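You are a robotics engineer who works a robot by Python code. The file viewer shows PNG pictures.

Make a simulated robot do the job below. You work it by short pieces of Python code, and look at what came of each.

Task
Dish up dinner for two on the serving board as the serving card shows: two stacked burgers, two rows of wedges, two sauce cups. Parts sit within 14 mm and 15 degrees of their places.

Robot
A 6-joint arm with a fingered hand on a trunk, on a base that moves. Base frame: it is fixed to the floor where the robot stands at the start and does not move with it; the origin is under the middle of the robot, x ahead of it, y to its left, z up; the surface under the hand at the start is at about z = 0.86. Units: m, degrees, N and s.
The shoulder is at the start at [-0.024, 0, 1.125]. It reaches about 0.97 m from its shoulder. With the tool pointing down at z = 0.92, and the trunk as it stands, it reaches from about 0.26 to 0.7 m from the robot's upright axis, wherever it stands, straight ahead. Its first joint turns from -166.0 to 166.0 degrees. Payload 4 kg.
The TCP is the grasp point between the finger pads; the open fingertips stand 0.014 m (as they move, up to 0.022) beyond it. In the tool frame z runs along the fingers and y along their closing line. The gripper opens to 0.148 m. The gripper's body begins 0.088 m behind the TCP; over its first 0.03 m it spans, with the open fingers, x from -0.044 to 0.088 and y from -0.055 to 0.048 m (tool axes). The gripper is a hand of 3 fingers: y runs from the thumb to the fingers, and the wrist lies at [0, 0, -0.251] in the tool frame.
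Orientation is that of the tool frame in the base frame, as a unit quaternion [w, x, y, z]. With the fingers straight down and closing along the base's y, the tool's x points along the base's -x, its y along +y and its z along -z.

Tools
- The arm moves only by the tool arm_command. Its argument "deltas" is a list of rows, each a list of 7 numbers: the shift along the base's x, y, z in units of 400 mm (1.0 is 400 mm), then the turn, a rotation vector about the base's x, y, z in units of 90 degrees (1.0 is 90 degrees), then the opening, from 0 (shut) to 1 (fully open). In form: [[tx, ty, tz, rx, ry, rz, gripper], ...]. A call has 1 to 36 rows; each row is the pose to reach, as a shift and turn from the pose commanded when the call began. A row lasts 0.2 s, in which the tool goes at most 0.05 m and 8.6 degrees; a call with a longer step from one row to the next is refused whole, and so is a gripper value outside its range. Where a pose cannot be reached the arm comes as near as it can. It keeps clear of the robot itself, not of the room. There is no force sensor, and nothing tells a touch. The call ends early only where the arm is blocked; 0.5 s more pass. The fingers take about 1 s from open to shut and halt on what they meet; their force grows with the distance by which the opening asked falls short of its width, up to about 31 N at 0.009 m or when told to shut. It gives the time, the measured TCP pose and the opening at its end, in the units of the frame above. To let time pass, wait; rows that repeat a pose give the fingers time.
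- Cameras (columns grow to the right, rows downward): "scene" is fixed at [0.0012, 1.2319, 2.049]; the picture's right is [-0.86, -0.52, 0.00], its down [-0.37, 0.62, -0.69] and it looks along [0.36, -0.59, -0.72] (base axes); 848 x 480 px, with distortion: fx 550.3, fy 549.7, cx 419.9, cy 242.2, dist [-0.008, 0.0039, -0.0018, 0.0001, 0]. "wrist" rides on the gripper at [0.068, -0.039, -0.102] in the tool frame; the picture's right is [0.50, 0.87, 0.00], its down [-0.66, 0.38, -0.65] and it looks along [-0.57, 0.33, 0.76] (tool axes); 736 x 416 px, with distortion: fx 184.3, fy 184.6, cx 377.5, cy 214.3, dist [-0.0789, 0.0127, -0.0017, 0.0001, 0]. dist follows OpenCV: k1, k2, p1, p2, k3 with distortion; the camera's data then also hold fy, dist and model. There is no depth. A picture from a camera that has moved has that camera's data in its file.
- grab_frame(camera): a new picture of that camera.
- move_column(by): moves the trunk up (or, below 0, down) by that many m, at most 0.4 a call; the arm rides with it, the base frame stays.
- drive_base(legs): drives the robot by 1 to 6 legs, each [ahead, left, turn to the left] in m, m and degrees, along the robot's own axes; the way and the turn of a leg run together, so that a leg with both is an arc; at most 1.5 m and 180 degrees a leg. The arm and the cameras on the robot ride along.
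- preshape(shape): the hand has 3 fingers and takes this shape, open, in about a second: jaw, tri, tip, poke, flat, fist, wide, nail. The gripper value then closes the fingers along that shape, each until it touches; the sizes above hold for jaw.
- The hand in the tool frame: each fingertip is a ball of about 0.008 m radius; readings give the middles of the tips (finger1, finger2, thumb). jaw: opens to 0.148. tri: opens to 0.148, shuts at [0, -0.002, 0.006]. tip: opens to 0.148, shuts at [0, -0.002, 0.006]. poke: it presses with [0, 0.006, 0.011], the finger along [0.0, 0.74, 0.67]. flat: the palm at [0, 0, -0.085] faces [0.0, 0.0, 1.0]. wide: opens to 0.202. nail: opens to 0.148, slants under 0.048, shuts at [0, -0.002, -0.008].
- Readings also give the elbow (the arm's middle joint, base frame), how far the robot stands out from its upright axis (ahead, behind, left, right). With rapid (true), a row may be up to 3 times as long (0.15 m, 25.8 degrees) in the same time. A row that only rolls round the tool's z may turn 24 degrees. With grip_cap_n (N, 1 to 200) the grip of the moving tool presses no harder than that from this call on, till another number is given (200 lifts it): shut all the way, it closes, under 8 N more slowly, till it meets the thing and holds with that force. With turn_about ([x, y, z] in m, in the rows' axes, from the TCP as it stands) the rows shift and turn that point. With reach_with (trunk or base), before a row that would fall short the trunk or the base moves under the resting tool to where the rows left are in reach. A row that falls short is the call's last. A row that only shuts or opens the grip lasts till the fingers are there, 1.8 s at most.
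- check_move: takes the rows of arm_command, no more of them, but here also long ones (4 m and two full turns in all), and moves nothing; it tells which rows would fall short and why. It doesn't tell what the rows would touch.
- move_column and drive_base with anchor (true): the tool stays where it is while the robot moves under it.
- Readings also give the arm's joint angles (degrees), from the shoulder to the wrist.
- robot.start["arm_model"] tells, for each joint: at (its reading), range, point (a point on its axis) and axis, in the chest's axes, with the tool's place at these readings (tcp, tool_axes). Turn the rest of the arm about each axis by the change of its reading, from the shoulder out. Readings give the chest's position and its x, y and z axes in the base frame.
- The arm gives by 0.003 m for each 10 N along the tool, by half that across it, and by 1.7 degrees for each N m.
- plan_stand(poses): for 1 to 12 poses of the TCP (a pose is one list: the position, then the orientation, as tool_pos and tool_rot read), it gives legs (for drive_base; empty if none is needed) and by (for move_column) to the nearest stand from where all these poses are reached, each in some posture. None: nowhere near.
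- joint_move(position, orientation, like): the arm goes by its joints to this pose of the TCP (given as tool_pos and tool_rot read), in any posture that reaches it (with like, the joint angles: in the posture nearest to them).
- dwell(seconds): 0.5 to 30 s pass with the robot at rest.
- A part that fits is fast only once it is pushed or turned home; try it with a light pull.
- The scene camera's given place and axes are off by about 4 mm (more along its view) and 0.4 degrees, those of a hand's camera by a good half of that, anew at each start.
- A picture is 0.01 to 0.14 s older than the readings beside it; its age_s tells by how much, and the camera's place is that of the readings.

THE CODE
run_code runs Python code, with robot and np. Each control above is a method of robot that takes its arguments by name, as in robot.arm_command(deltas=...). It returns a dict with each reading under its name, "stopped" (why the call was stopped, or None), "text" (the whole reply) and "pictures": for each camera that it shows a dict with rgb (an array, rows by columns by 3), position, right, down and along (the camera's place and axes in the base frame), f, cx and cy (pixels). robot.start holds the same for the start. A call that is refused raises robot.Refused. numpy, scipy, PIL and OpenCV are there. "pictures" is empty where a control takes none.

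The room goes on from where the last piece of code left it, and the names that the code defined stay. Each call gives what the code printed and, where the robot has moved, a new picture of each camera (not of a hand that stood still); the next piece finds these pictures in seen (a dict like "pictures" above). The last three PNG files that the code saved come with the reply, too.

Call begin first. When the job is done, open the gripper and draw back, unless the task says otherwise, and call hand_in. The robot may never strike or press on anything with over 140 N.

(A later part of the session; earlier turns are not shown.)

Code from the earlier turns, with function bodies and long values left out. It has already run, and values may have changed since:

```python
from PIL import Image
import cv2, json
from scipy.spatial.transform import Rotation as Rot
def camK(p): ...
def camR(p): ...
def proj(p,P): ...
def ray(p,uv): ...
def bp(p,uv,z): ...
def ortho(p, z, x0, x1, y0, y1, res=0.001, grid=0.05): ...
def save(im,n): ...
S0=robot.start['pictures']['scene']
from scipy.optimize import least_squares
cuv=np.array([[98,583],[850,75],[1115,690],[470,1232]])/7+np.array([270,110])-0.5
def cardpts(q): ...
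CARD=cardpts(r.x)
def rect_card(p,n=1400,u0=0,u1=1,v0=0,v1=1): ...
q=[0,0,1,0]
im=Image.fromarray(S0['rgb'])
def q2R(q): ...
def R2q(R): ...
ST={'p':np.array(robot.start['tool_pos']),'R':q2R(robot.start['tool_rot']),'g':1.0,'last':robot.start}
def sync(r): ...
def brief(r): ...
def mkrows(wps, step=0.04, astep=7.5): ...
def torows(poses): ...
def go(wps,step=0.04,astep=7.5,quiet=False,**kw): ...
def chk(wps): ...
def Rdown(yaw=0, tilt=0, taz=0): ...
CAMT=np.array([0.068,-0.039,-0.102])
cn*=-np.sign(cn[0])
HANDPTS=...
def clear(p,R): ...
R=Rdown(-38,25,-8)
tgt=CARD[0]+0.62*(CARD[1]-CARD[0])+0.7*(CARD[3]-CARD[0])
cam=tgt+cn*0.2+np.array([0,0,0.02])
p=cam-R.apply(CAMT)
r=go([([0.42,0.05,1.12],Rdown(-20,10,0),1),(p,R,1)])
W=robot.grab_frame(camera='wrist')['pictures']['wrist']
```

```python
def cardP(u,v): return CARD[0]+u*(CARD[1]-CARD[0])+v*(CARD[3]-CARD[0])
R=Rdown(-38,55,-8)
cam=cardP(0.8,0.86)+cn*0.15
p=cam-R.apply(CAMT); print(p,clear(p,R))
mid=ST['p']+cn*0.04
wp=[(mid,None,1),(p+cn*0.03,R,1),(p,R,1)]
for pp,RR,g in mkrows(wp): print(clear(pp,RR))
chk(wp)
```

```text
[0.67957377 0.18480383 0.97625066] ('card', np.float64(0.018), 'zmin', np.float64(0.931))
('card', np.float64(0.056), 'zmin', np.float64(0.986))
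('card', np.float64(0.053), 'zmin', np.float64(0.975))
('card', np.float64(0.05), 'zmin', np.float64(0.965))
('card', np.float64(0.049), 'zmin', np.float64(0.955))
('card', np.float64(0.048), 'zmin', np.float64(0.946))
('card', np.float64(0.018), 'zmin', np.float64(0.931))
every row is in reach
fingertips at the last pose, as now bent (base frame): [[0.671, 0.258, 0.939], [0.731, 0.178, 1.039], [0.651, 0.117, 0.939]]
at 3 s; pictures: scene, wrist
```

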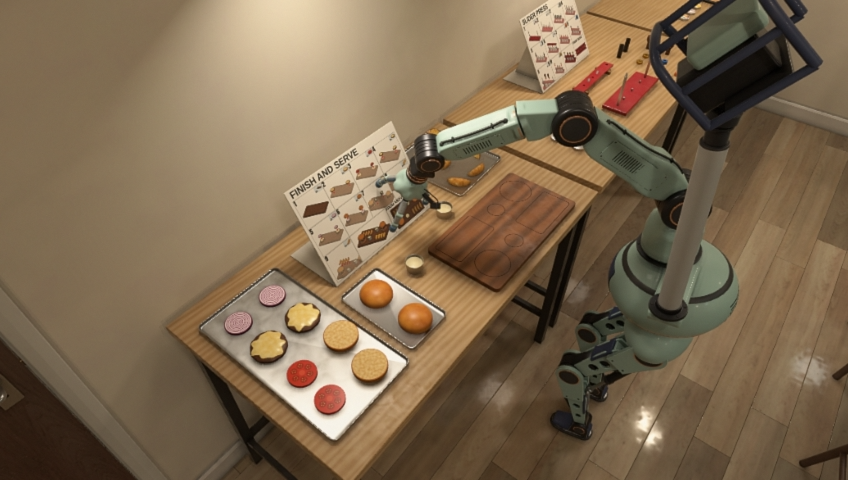

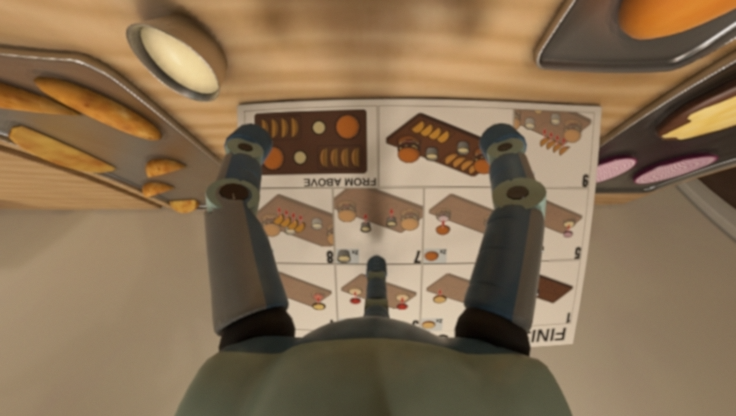

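```python
def wr(n=1):
    ps=[robot.grab_frame(camera='wrist')['pictures']['wrist'] for i in range(n)]
    p=dict(ps[-1]); p['rgb']=np.mean([q['rgb'].astype(float) for q in ps],0).round().astype(np.uint8); return p
def sc(n=1):
    ps=[robot.grab_frame(camera='scene')['pictures']['scene'] for i in range(n)]
    p=dict(ps[-1]); p['rgb']=np.mean([q['rgb'].astype(float) for q in ps],0).round().astype(np.uint8); return p
p=p+cn*0.008
go([(mid,None,1),(p+cn*0.03,R,1),(p,R,1,0.02)])
WC1=wr(4)
save(rect_card(WC1,1400,0.58,1.03,0.64,1.03),'card.png')
p2=p+(cardP(0.45,0.86)-cardP(0.8,0.86))
go([(p2,R,1)])
WC2=wr(4)
save(rect_card(WC2,1400,0.22,0.67,0.64,1.03),'card2.png')
```

```text
t 5.3 pos [0.6719, 0.1848, 0.9797] rot [0.453, 0.292, 0.838, 0.088] w 0.148 j [-23.6, 37.5, 0.0, 96.2, -112.7, 29.7, 72.6] stopped None
   err mm [-0.8 -0.9 -0.5] deg 0.38
t 6.6 pos [0.6929, 0.3297, 0.9806] rot [0.453, 0.292, 0.838, 0.089] w 0.148 j [-35.2, 49.3, 0.0, 72.2, -84.9, 37.2, 48.1] stopped None
   err mm [ 0.6 -0.4  0.4] deg 0.39
at 7 s; pictures: scene, wrist, card.png, card2.png
```

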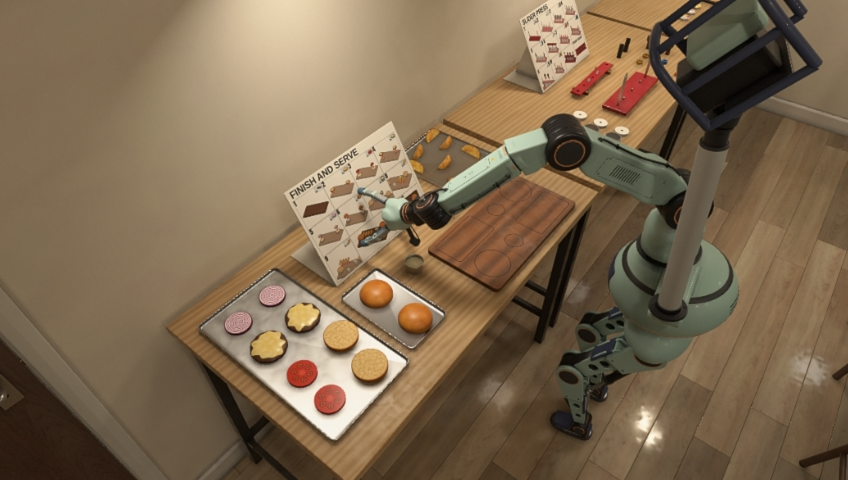

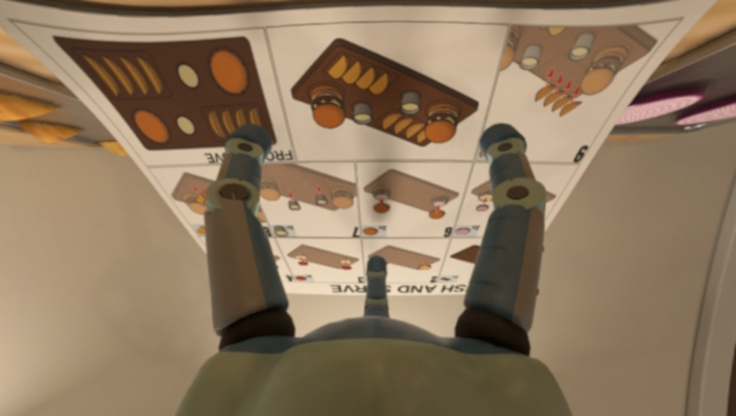

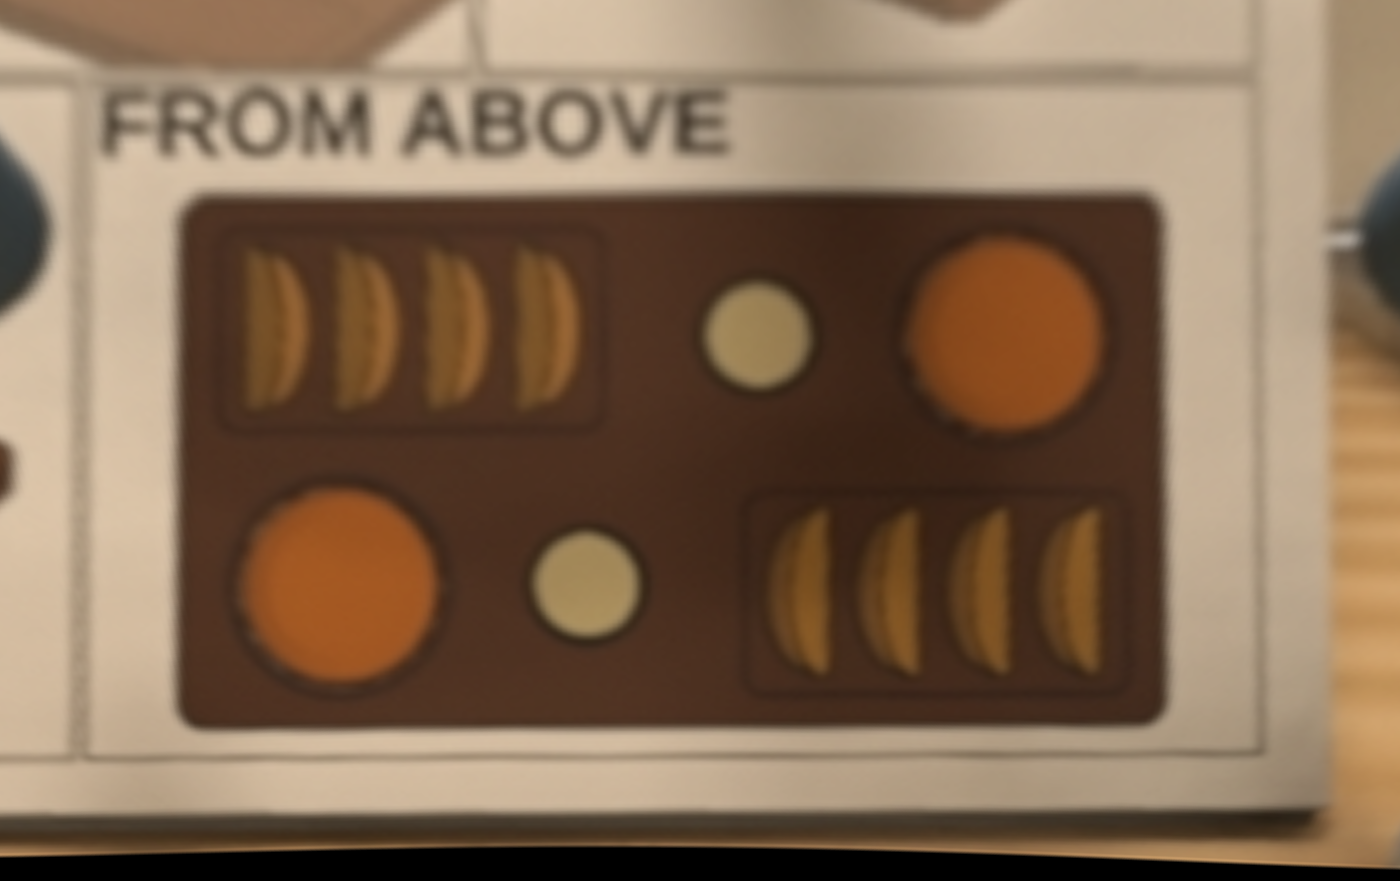

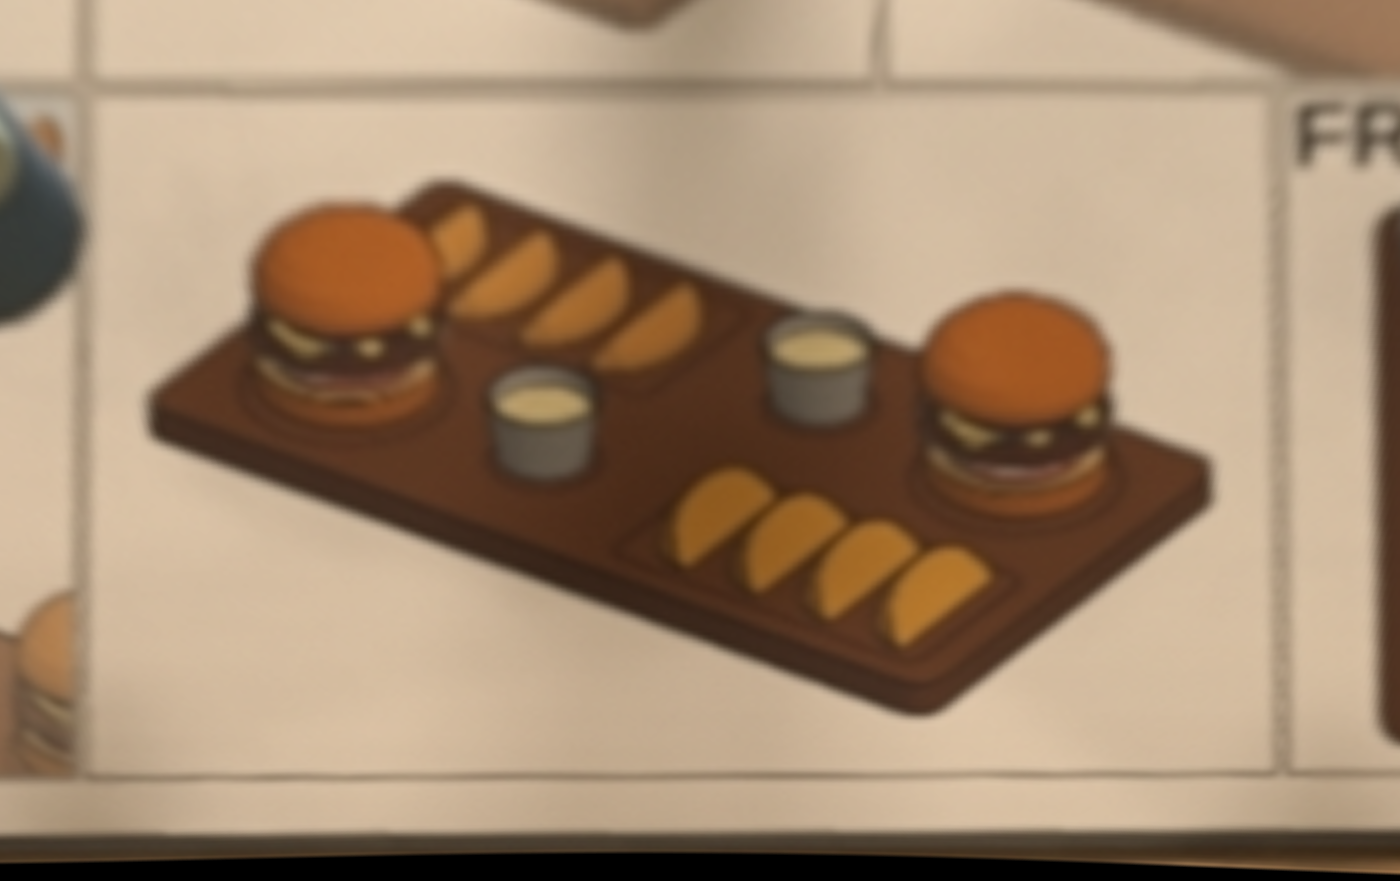

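```python
p3=cardP(0.5,0.40)+cn*0.175-R.apply(CAMT)
print(p3,clear(p3,R))
go([(ST['p']+cn*0.03,R,1),(p3,R,1)])
WC3=wr(4)
save(rect_card(WC3,1400,0.0,1.0,0.05,0.72),'card.png')
V=[]
Rv=Rdown(-36,0,0)
go([(p3+cn*0.1,R,1),([0.48,0.2,1.08],Rv,1),([0.40,0.2,1.02],Rv,1)]); V.append(wr(2))
go([([0.40,0.05,1.02],Rv,1)]); V.append(wr(2))
go([([0.38,-0.1,1.02],Rv,1)]); V.append(wr(2))
save(np.vstack([ortho(v,0.878,0.22,0.62,-0.25,0.4,0.001) for v in V]),'o1.png')
```

```text
[0.74252328 0.30229452 1.10976353] ('card', np.float64(0.043), 'zmin', np.float64(1.065))
t 8.1 pos [0.7423, 0.3026, 1.1079] rot [0.452, 0.29, 0.839, 0.089] w 0.148 j [-31.5, 44.4, 0.0, 58.4, -61.8, 39.1, 17.2] stopped None
   err mm [-0.2  0.3 -1.9] deg 0.23
t 11.3 pos [0.3979, 0.1995, 1.0193] rot [0.002, 0.312, 0.95, 0.001] w 0.148 j [-26.6, 15.0, 0.0, 107.5, -4.5, 50.6, -24.5] stopped None
   err mm [-2.1 -0.5 -0.7] deg 0.44
t 12.5 pos [0.4003, 0.0495, 1.0195] rot [0.0, 0.311, 0.951, 0.002] w 0.148 j [-6.9, 9.2, 0.0, 115.2, -0.9, 48.0, -46.3] stopped None
   err mm [ 0.3 -0.5 -0.5] deg 0.32
t 13.8 pos [0.3784, -0.0996, 1.0196] rot [0.0, 0.311, 0.951, 0.002] w 0.148 j [14.8, 8.0, 0.0, 117.5, 2.9, 47.3, -70.5] stopped None
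   err mm [-1.6  0.4 -0.4] deg 0.32
at 14 s; pictures: scene, wrist, card.png, o1.png
```

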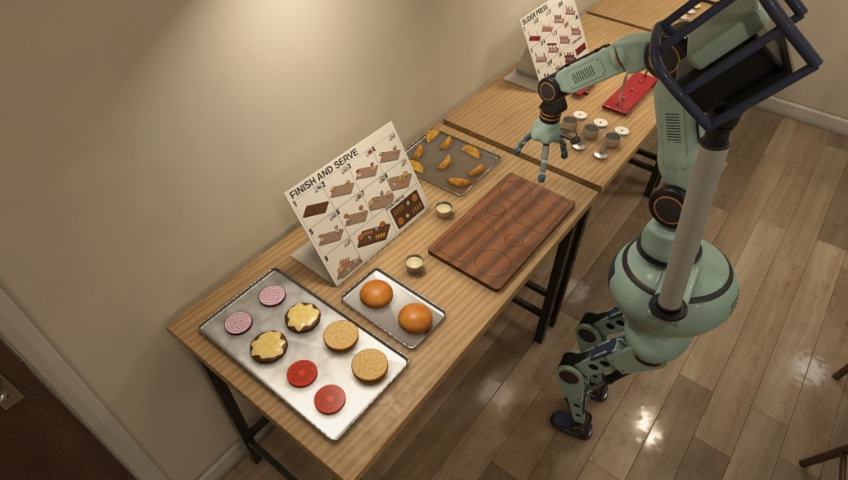

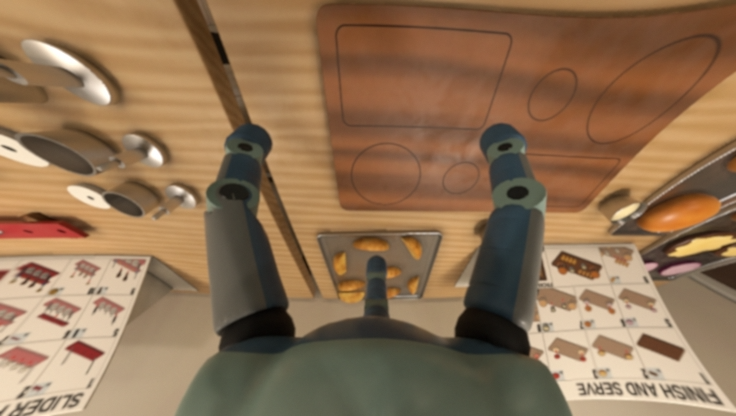

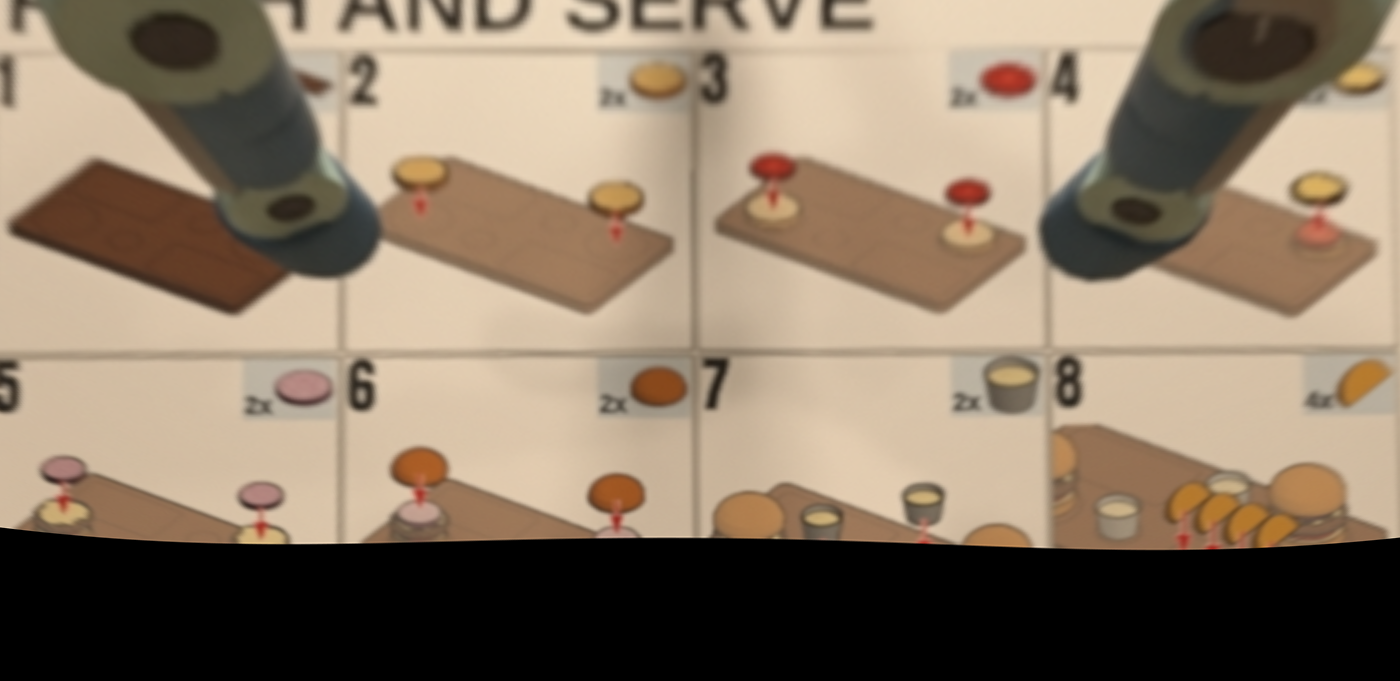

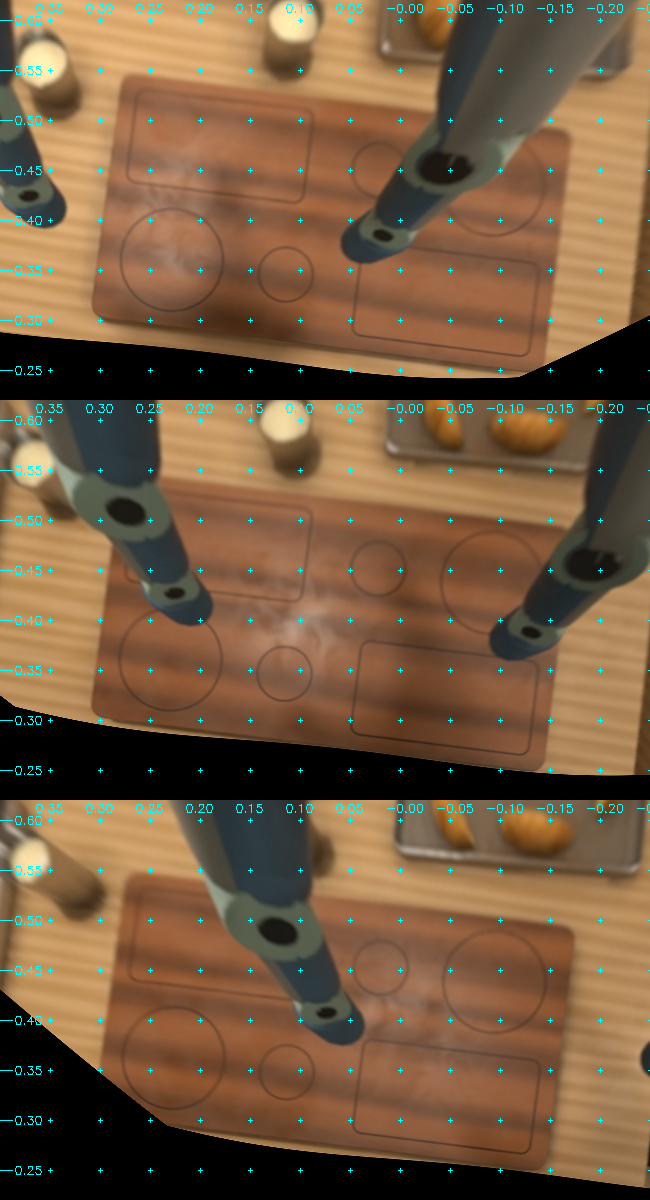

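```python
go([([0.40,-0.05,1.02],Rdown(40),1)],astep=8); V.append(wr(2))
go([([0.40,0.05,1.02],Rdown(-36),1),([0.42,0.15,1.02],Rdown(-126),1)],astep=8); V.append(wr(2))
go([([0.45,0.07,1.02],Rdown(-210),1)],astep=8); V.append(wr(2))
go([([0.42,0.07,0.96],Rdown(-126),1)],astep=8); V.append(wr(2))
go([([0.38,0.07,1.10],Rdown(-36),1)],astep=8); V.append(wr(2))
ims=[ortho(v,0.877,0.22,0.62,-0.25,0.4,0.001) for v in V[3:]]+[ortho(S0,0.877,0.22,0.62,-0.25,0.4,0.001)]
save(np.hstack([np.vstack(ims[:3]),np.vstack(ims[3:])]),'o1.png')
```

```text
t 16.2 pos [0.3997, -0.0502, 1.0198] rot [0.001, -0.342, 0.94, -0.001] w 0.148 j [7.0, 9.3, 0.0, 115.2, 1.2, 48.0, -137.8] stopped None
   err mm [-0.3 -0.2 -0.2] deg 0.16
t 21.1 pos [0.4208, 0.149, 1.0197] rot [0.001, 0.892, 0.451, -0.002] w 0.148 j [-19.6, 15.1, 0.0, 106.6, -3.3, 51.4, 57.8] stopped None
   err mm [ 0.8 -1.  -0.3] deg 0.44
t 23.8 pos [0.4494, 0.0713, 1.0205] rot [-0.001, 0.966, -0.26, 0.0] w 0.148 j [-8.8, 16.0, 0.0, 104.6, -1.3, 52.0, 129.8] stopped None
   err mm [-0.6  1.3  0.5] deg 0.17
t 26.3 pos [0.4206, 0.072, 0.9583] rot [0.002, 0.891, 0.453, 0.0] w 0.148 j [-9.5, 18.0, 0.0, 113.8, -2.2, 40.7, 47.2] stopped None
   err mm [ 0.6  2.  -1.7] deg 0.25
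t 29.1 pos [0.3787, 0.0698, 1.1004] rot [0.002, 0.308, 0.951, 0.0] w 0.148 j [-10.7, 0.7, 0.0, 111.8, -1.7, 59.8, -42.6] stopped None
   err mm [-1.3 -0.2  0.4] deg 0.25
at 29 s; pictures: scene, wrist, o1.png
```

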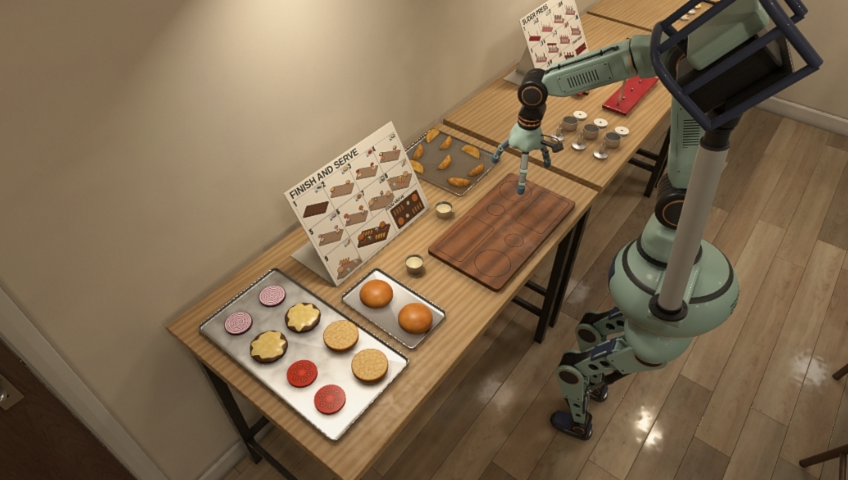

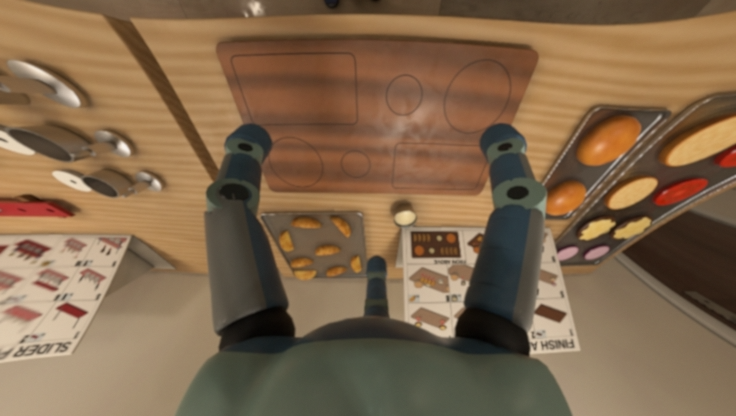

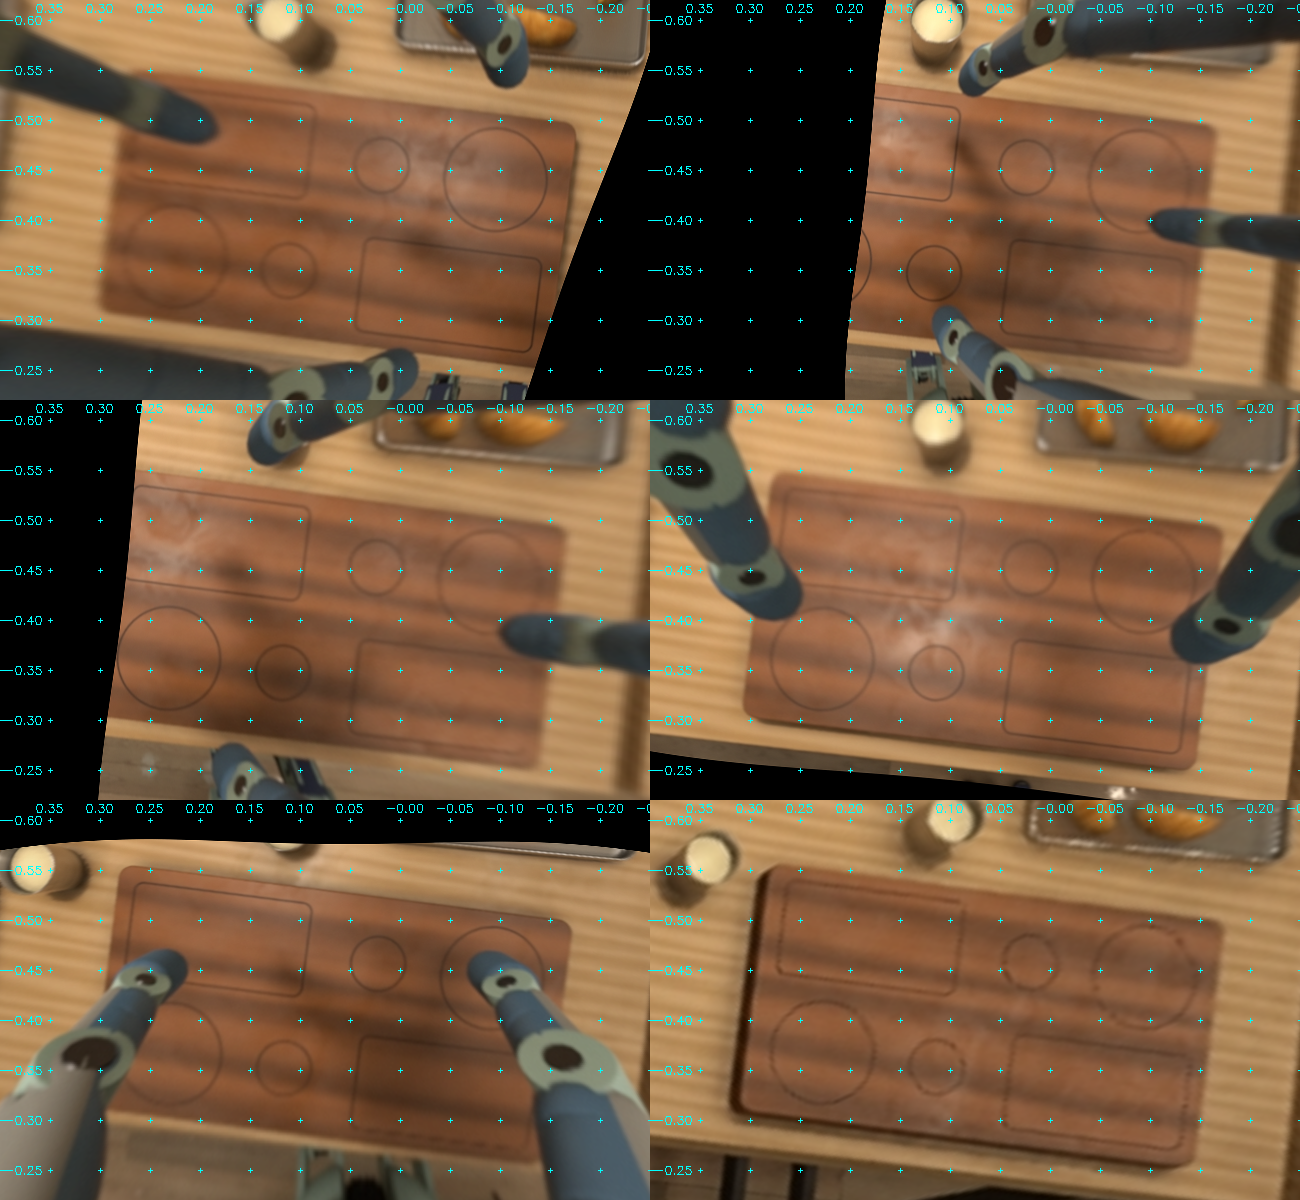

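```python
from scipy.ndimage import map_coordinates, gaussian_filter
def corr(p,c):
    q=dict(p); Rm=camR(p)
    U,_,Vt=np.linalg.svd(Rm); Rm=U@Vt
    q['position']=np.array(p['position'])+c[:3]@Rm
    R2=Rot.from_rotvec(c[3:]).as_matrix()@Rm
    q['right'],q['down'],q['along']=R2
    return q
def b2w(B,uv):
    uv=np.atleast_2d(uv); a=B[3]
    eu=np.array([np.sin(a),-np.cos(a),0]); ev=np.array([np.cos(a),np.sin(a),0])
    return np.array(B[:3])+uv[:,:1]*eu+uv[:,1:2]*ev
def marks(G):
    bu,bv,br,cu,cv_,cr,ru,rv,hu,hv=G
    P=[];N=[]
    for s in (1,-1):
        for (u,v,r_,n) in ((bu,bv,br,36),(cu,cv_,cr,20)):
            t=np.linspace(0,2*np.pi,n,endpoint=False); d=np.stack([np.cos(t),np.sin(t)],1)
            P.append(s*np.array([u,v])+r_*d); N.append(d)
        c=s*np.array([ru,rv])
        for k in (1,-1):
            t=np.linspace(-0.85,0.85,14); P.append(c+np.stack([t*hu,k*hv+0*t],1)); N.append(np.tile([0,1.],(14,1)))
            t=np.linspace(-0.75,0.75,8); P.append(c+np.stack([k*hu+0*t,t*hv],1)); N.append(np.tile([1.,0],(8,1)))
    return np.vstack(P),np.vstack(N)
def detect(p,B,G,rng=0.007):
    P,N=marks(G); g=gaussian_filter(p['rgb'][...,0].astype(float),0.5)
    ts=np.linspace(-rng-0.004,rng+0.004,45); out=[]
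    for i in range(len(P)):
        T=np.array([-N[i][1],N[i][0]])
        prof=0; ok=True
        for dt in (-0.002,0,0.002):
            uv=proj(p,b2w(B,P[i]+ts[:,None]*N[i]+dt*T))
            if uv.min()<2 or uv[:,0].max()>g.shape[1]-3 or uv[:,1].max()>g.shape[0]-3: ok=False;break
            prof=prof+map_coordinates(g,uv[:,::-1].T,order=3,prefilter=False)/3
        if not ok: continue
        uv=proj(p,b2w(B,P[i]+ts[:,None]*N[i]))
        col=p['rgb'][uv[:,1].round().astype(int),uv[:,0].round().astype(int)].astype(float)
        if ((col[:,0]/(col[:,1]+1))<1.25).any(): continue
        k=int(round(0.004/(ts[1]-ts[0])))
        rr=(prof[2*k:]+prof[:-2*k])/2-prof[k:-k]
        j=rr.argmax()
        if rr[j]<4 or j==0 or j==len(rr)-1: continue
        dj=0.5*(rr[j-1]-rr[j+1])/(rr[j-1]-2*rr[j]+rr[j+1])
        t=ts[k+j]+dj*(ts[1]-ts[0])
        out.append((i,*proj(p,b2w(B,P[i]+t*N[i]))[0]))
    return np.array(out)
B=np.array([0.401,0.069,0.877,np.radians(-6.7)]); G=np.array([0.155,0.0575,0.052,0.04,0.0575,0.0275,-0.1225,0.06,0.089,0.048])
cw=np.zeros(6); cs=np.zeros(6)
for it in range(2):
    D=[detect(corr(v,cw),B,G,0.007 if it==0 else 0.004) for v in V]; DS=detect(corr(S0,cs),B,G)
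    def res(x,split=False):
        B_,G_,cw_,cs_=x[:4],x[4:14],x[14:20],x[20:26]
        P,N=marks(G_); out=[]
        a=B_[3]; E=np.array([[np.sin(a),-np.cos(a),0],[np.cos(a),np.sin(a),0]])
        for v,d,c in [(v,d,cw_) for v,d in zip(V,D)]+[(S0,DS,cs_)]:
            Q=(bp(corr(v,c),d[:,1:],B_[2])-B_[:3])@E.T; i=d[:,0].astype(int)
            out.append(((Q-P[i])*N[i]).sum(1)*1000)
        if split: return out
        return np.concatenate(out+[cw_[:3]/0.002,cw_[3:]/0.003,cs_[:3]/0.003,cs_[3:]/0.005])
    r=least_squares(res,np.r_[B,G,cw,cs],loss='soft_l1',f_scale=0.7,x_scale=0.001)
    B,G,cw,cs=r.x[:4],r.x[4:14],r.x[14:20],r.x[20:26]
    print(B.round(4),np.degrees(B[3]),G.round(4),cw.round(4),cs.round(4))
    print([(len(o),round(float(np.median(abs(o))),2)) for o in res(r.x,True)])
print('burgers',b2w(B,[G[:2],-G[:2]]).round(4),'cups',b2w(B,[G[3:5],-G[3:5]]).round(4))
```

```text
[ 0.4016  0.0682  0.8794 -0.1183] -6.775503605584682 [ 0.155   0.058   0.0512  0.0399  0.058   0.027  -0.122   0.062   0.0892
  0.0473] [-0.0002  0.0025 -0.0007  0.0028 -0.006   0.005 ] [ 0.0093  0.0023 -0.0031  0.0005  0.0035  0.0097]
[(163, 0.22), (159, 0.79), (170, 0.17), (165, 0.24), (159, 0.15), (141, 0.31), (125, 0.53), (182, 0.37), (117, 0.29)]
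[ 0.4017  0.0682  0.8793 -0.1184] -6.784496412109838 [ 0.155   0.058   0.0512  0.0399  0.058   0.027  -0.1219  0.062   0.0892
  0.0472] [-0.0002  0.0022 -0.0008  0.0037 -0.0062  0.0049] [ 0.0134  0.0028 -0.0043 -0.      0.006   0.0083]
[(168, 0.21), (162, 0.74), (178, 0.16), (171, 0.24), (161, 0.14), (154, 0.28), (127, 0.55), (183, 0.42), (146, 0.26)]
burgers [[ 0.441  -0.0926  0.8793]
 [ 0.3623  0.229   0.8793]] cups [[0.4546 0.0217 0.8793]
 [0.3488 0.1147 0.8793]]
at 29 s; pictures: none, as the robot has not moved
```

```python
BURG=b2w(B,[-G[:2],G[:2]]); CUPT=b2w(B,[-G[3:5],G[3:5]]); ZB=B[2]
wp=[([0.33*np.cos(a),0.33*np.sin(a),1.12],Rdown(-60+np.degrees(a)),1) for a in np.radians([-10,-35,-60,-85,-105])]
chk(wp)
r=go(wp,step=0.048,astep=8.4); print(r['text'])
S1=sc(4)
```

```text
every row is in reach
fingertips at the last pose, as now bent (base frame): [[-0.007, -0.34, 1.113], [-0.144, -0.377, 1.113], [-0.107, -0.239, 1.113]]
t 33.0 pos [-0.0857, -0.3185, 1.12] rot [-0.001, 0.992, 0.128, 0.001] w 0.148 j [106.2, -3.5, 0.0, 123.8, 8.4, 62.2, -35.0] stopped None
   err mm [-0.3  0.3  0. ] deg 0.34
time: 33.0
tool_pos: [-0.0857, -0.3185, 1.12]
tool_rot: [-0.001, 0.992, 0.128, 0.001]
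grip_width: 0.148
shape: jaw
fingertips: [[0.0712, 0.0413, 0.0058], [-0.0711, 0.0415, 0.0058], [0.0004, -0.0822, 0.007]]
joint angles: [106.2, -3.5, 0.0, 123.8, 8.4, 62.2, -35.0]
elbow: [0.0235, -0.0129, 1.4979]
joints allow a turn about the tool's z of: [200.0, -130.0]
trunk travel left (down, up): [-0.275, 0.042]
robot x, y, heading: [0.0026, -0.0008, -0.1]
stands out: [0.26, 0.278, 0.34, 0.389]
chest position: [-0.0542, 0.0005, 1.1298]
chest axes: [[0.9912, 0.0, -0.1322], [0.0, 1.0, -0.0001], [0.1322, 0.0001, 0.9912]]
at 33 s; pictures: scene, wrist
```

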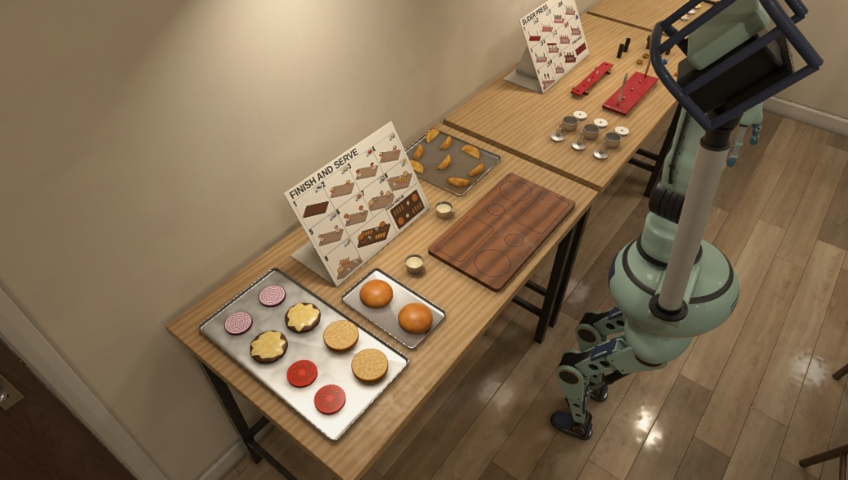

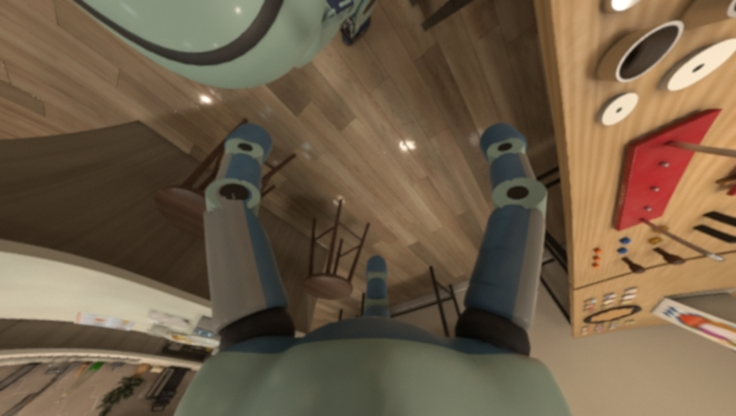

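```python
wp=[([0.33*np.cos(a),0.33*np.sin(a),1.12],Rdown(-60+np.degrees(a)),1) for a in np.radians([-85,-60,-35,-10])]+[([0.36,0,1.1],Rdown(-40),1)]
go(wp,step=0.048,astep=8.4)
EU=np.array([np.sin(B[3]),-np.cos(B[3]),0]); EV=np.array([np.cos(B[3]),np.sin(B[3]),0]); HB=np.degrees(B[3])
def w2b(P):
    d=np.atleast_2d(P)[:,:2]-B[:2]; return np.stack([d@EU[:2],d@EV[:2]],1)
def base(): return ST['last']['robot x, y, heading']
def drive_to(u,v,**kw):
    x,y,h=base(); T=b2w(B,[u,v])[0]; a=np.radians(h)
    d=T[:2]-[x,y]
    leg=[float(d@[np.cos(a),np.sin(a)]),float(d@[-np.sin(a),np.cos(a)]),0.0]
    r=robot.drive_base(legs=[leg],**kw); sync(r)
    print('leg',np.round(leg,3),'base',base(),'uv',w2b(base()[:2]).round(3),'stopped',r['stopped'],'tool',r['tool_pos'],'w',r['grip_width'],'t',r['time'])
    return r
r=robot.drive_base(legs=[[0,0,HB]]); sync(r); print(r['text'])
r=drive_to(-0.37,-0.34); print(r['text'])
```

```text
t 36.6 pos [0.3589, 0.0005, 1.1006] rot [-0.001, 0.343, 0.939, -0.001] w 0.148 j [0.0, -3.0, 0.0, 116.3, 0.0, 59.3, -49.9] stopped None
   err mm [-1.1  0.5  0.6] deg 0.21
time: 37.7
tool_pos: [0.3575, -0.0421, 1.1004]
tool_rot: [-0.002, 0.398, 0.917, 0.001]
grip_width: 0.148
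shape: jaw
fingertips: [[0.0712, 0.0413, 0.0058], [-0.0711, 0.0415, 0.0058], [0.0004, -0.0822, 0.007]]
joint angles: [0.1, -3.0, 0.0, 116.3, 0.1, 59.2, -49.9]
elbow: [0.0435, -0.0049, 1.497]
trunk travel left (down, up): [-0.275, 0.042]
robot x, y, heading: [-0.0029, 0.0016, -6.7]
stands out: [0.45, 0.278, 0.34, 0.26]
chest position: [-0.0534, 0.0065, 1.1297]
chest axes: [[0.9845, -0.1156, -0.1322], [0.1166, 0.9932, 0.0], [0.1313, -0.0154, 0.9912]]
leg [0.055 0.484 0.   ] base [0.112, 0.4829, -6.8] uv [[-0.378 -0.337]] stopped None tool [0.4676, 0.4382, 1.0998] w 0.148 t 42.6
time: 42.6
tool_pos: [0.4676, 0.4382, 1.0998]
tool_rot: [-0.001, 0.399, 0.917, 0.001]
grip_width: 0.148
shape: jaw
fingertips: [[0.0712, 0.0413, 0.0058], [-0.0711, 0.0415, 0.0058], [0.0004, -0.0822, 0.007]]
joint angles: [0.1, -3.0, 0.0, 116.3, 0.1, 59.2, -49.9]
elbow: [0.1549, 0.4778, 1.4977]
trunk travel left (down, up): [-0.275, 0.042]
robot x, y, heading: [0.112, 0.4829, -6.8]
stands out: [0.45, 0.278, 0.34, 0.26]
chest position: [0.0575, 0.4867, 1.129]
chest axes: [[0.9843, -0.117, -0.1321], [0.1181, 0.993, 0.0003], [0.1312, -0.0159, 0.9912]]
at 43 s; pictures: scene, wrist
```

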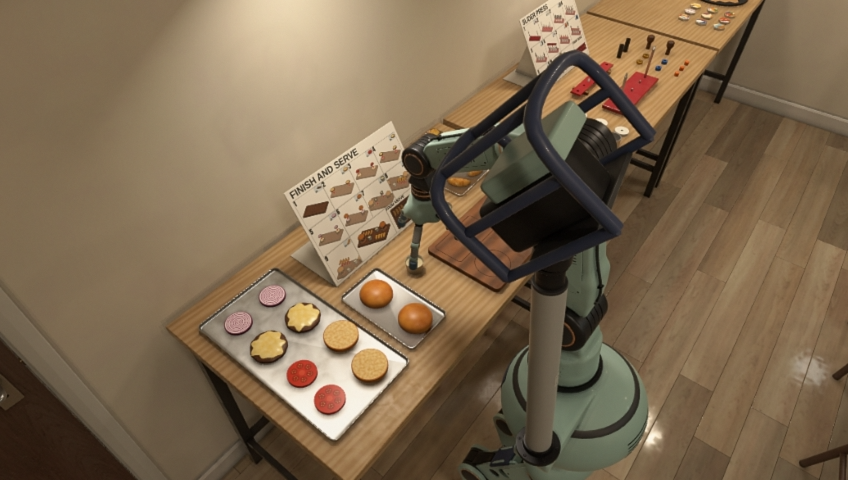

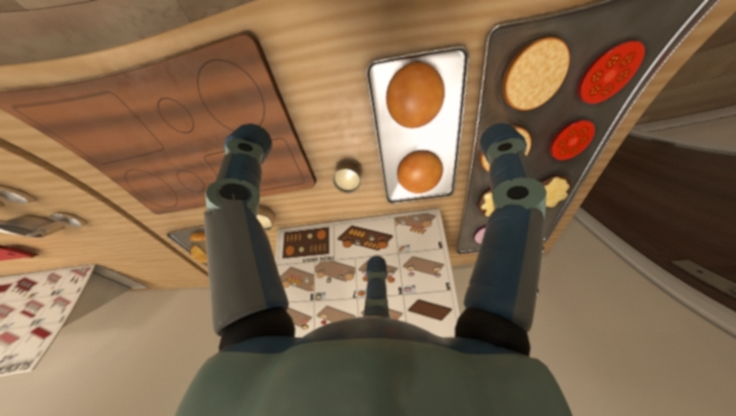

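```python
def W(n=2): return corr(wr(n),cw)
go([([0.42,0.42,1.1],Rdown(-130),1),([0.42,0.42,1.1],Rdown(-216),1)],astep=8.4)
w=W(1)
save(np.vstack([ortho(w,0.86,0.0,0.6,0.0,0.9,0.001),ortho(w,0.78,0.0,0.6,0.0,0.9,0.001)]),'o1.png')
```

```text
t 47.2 pos [0.4215, 0.4218, 1.1002] rot [-0.003, 0.951, -0.31, 0.0] w 0.148 j [4.7, -9.5, 0.0, 123.8, 1.1, 58.1, 114.1] stopped None
   err mm [1.5 1.8 0.2] deg 0.36
at 47 s; pictures: scene, wrist, o1.png
```

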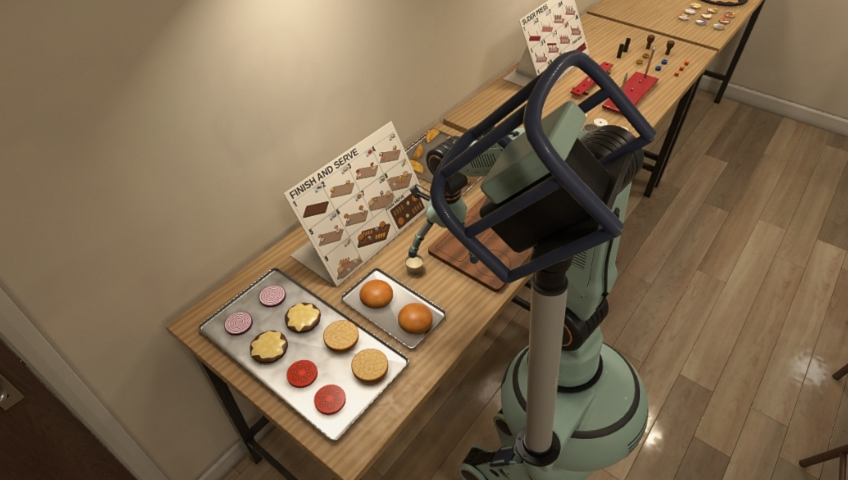

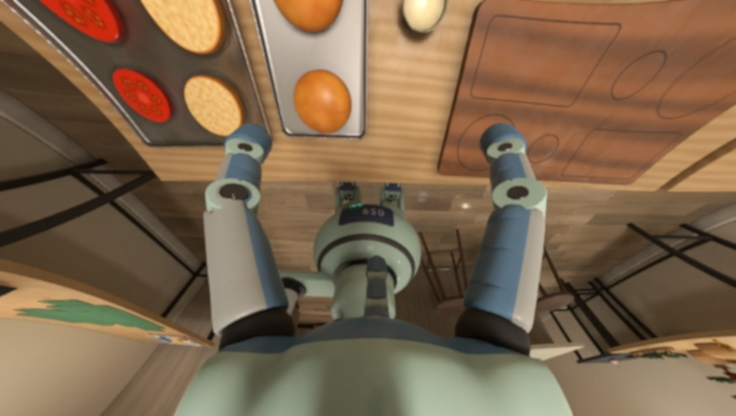

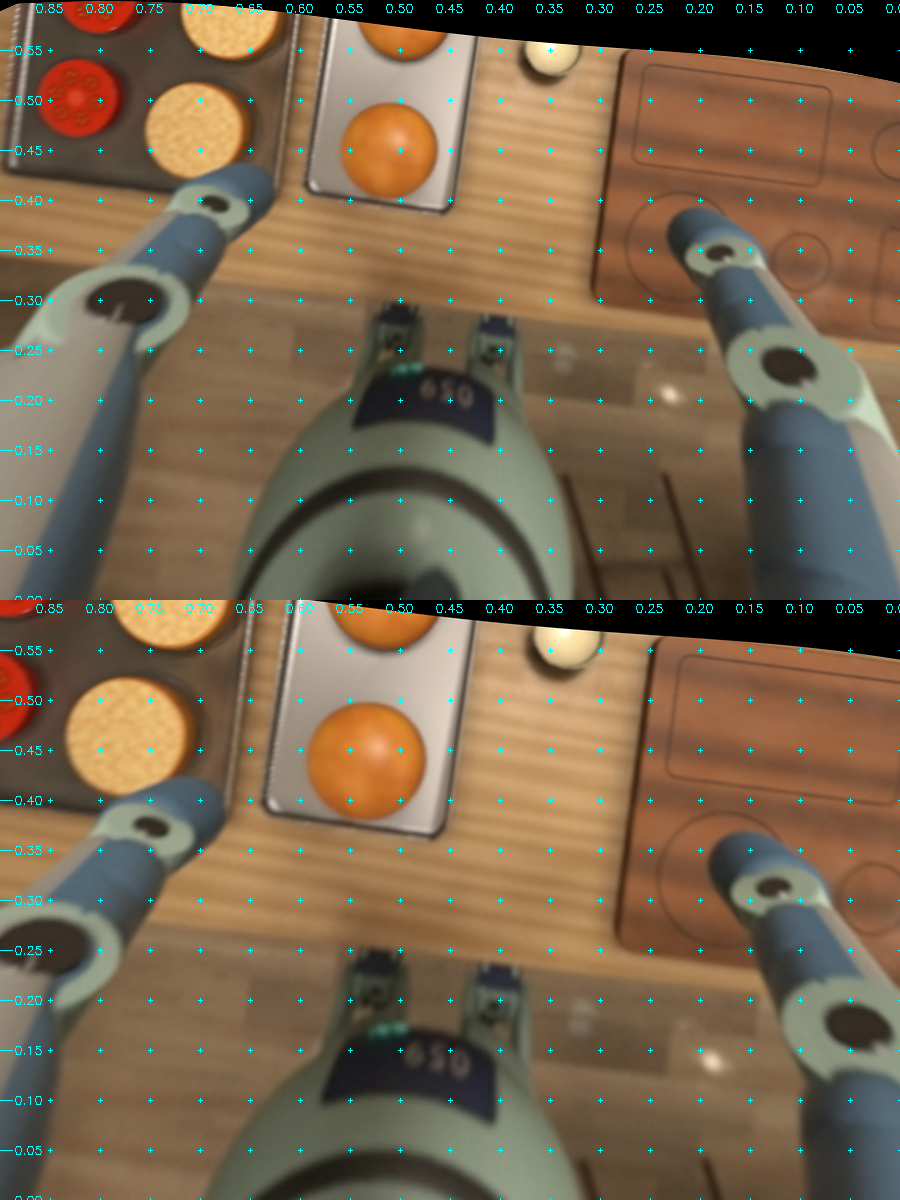

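```python
go([([0.46,0.45,1.1],Rdown(-130),1),([0.48,0.5,1.08],Rdown(-37),1)],astep=8.4)
drive_to(-0.38,-0.287)
T=[]
wp=[([0.52,0.5,1.02],Rdown(-37),1),([0.52,0.73,1.0],Rdown(-37),1),([0.72,0.72,1.0],Rdown(-37),1),([0.66,0.72,1.0],Rdown(50),1),([0.52,0.62,1.0],Rdown(50),1),([0.62,0.7,1.0],Rdown(-127),1)]
chk(wp)
for x in wp:
    go([x],astep=8.4); T.append(W(2))
ims=[ortho(v,0.875,0.38,0.95,0.38,0.92,0.001) for v in T]
save(np.vstack([np.hstack(ims[:3]),np.hstack(ims[3:])]),'o1.png')
```

```text
t 52.6 pos [0.4806, 0.5011, 1.0806] rot [-0.001, 0.318, 0.948, -0.003] w 0.148 j [-10.1, -0.1, 0.0, 116.5, -1.9, 56.4, -48.6] stopped None
   err mm [0.6 1.1 0.6] deg 0.37
leg [0.05  0.002 0.   ] base [0.1618, 0.4765, -6.9] uv [[-0.377 -0.286]] stopped None tool [0.5277, 0.4964, 1.0806] w 0.148 t 54.1
every row is in reach
fingertips at the last pose, as now bent (base frame): [[0.696, 0.733, 0.994], [0.611, 0.619, 0.994], [0.555, 0.75, 0.994]]
t 55.0 pos [0.5203, 0.4994, 1.0216] rot [-0.002, 0.315, 0.949, 0.0] w 0.148 j [-10.1, 3.9, 0.0, 122.7, -1.8, 46.0, -48.7] stopped None
   err mm [ 0.3 -0.6  1.6] deg 0.36
t 56.6 pos [0.519, 0.7327, 1.0004] rot [0.0, 0.316, 0.949, -0.002] w 0.148 j [-41.6, 16.8, 0.0, 110.0, -6.9, 47.8, -13.9] stopped None
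   err mm [-1.   2.7  0.4] deg 0.28
t 58.2 pos [0.7208, 0.7208, 0.9987] rot [-0.003, 0.315, 0.949, 0.0] w 0.148 j [-29.9, 40.5, 0.0, 66.2, -3.9, 67.0, -28.7] stopped None
   err mm [ 0.8  0.8 -1.3] deg 0.44
t 60.7 pos [0.6625, 0.7199, 0.9993] rot [0.002, -0.423, 0.906, 0.001] w 0.148 j [-32.4, 31.6, 0.0, 83.1, -4.6, 58.7, -112.2] stopped None
   err mm [ 2.5 -0.1 -0.7] deg 0.26
t 62.2 pos [0.5204, 0.6209, 1.0005] rot [0.002, -0.42, 0.907, 0.001] w 0.148 j [-28.2, 9.5, 0.0, 120.0, -5.0, 43.6, -115.0] stopped None
   err mm [0.4 0.9 0.5] deg 0.4
t 67.4 pos [0.6205, 0.7005, 1.0003] rot [0.001, 0.895, 0.445, -0.001] w 0.148 j [-32.4, 25.4, 0.0, 93.9, -5.1, 54.4, 65.4] stopped None
   err mm [0.5 0.5 0.3] deg 0.21
at 67 s; pictures: scene, wrist, o1.png
```

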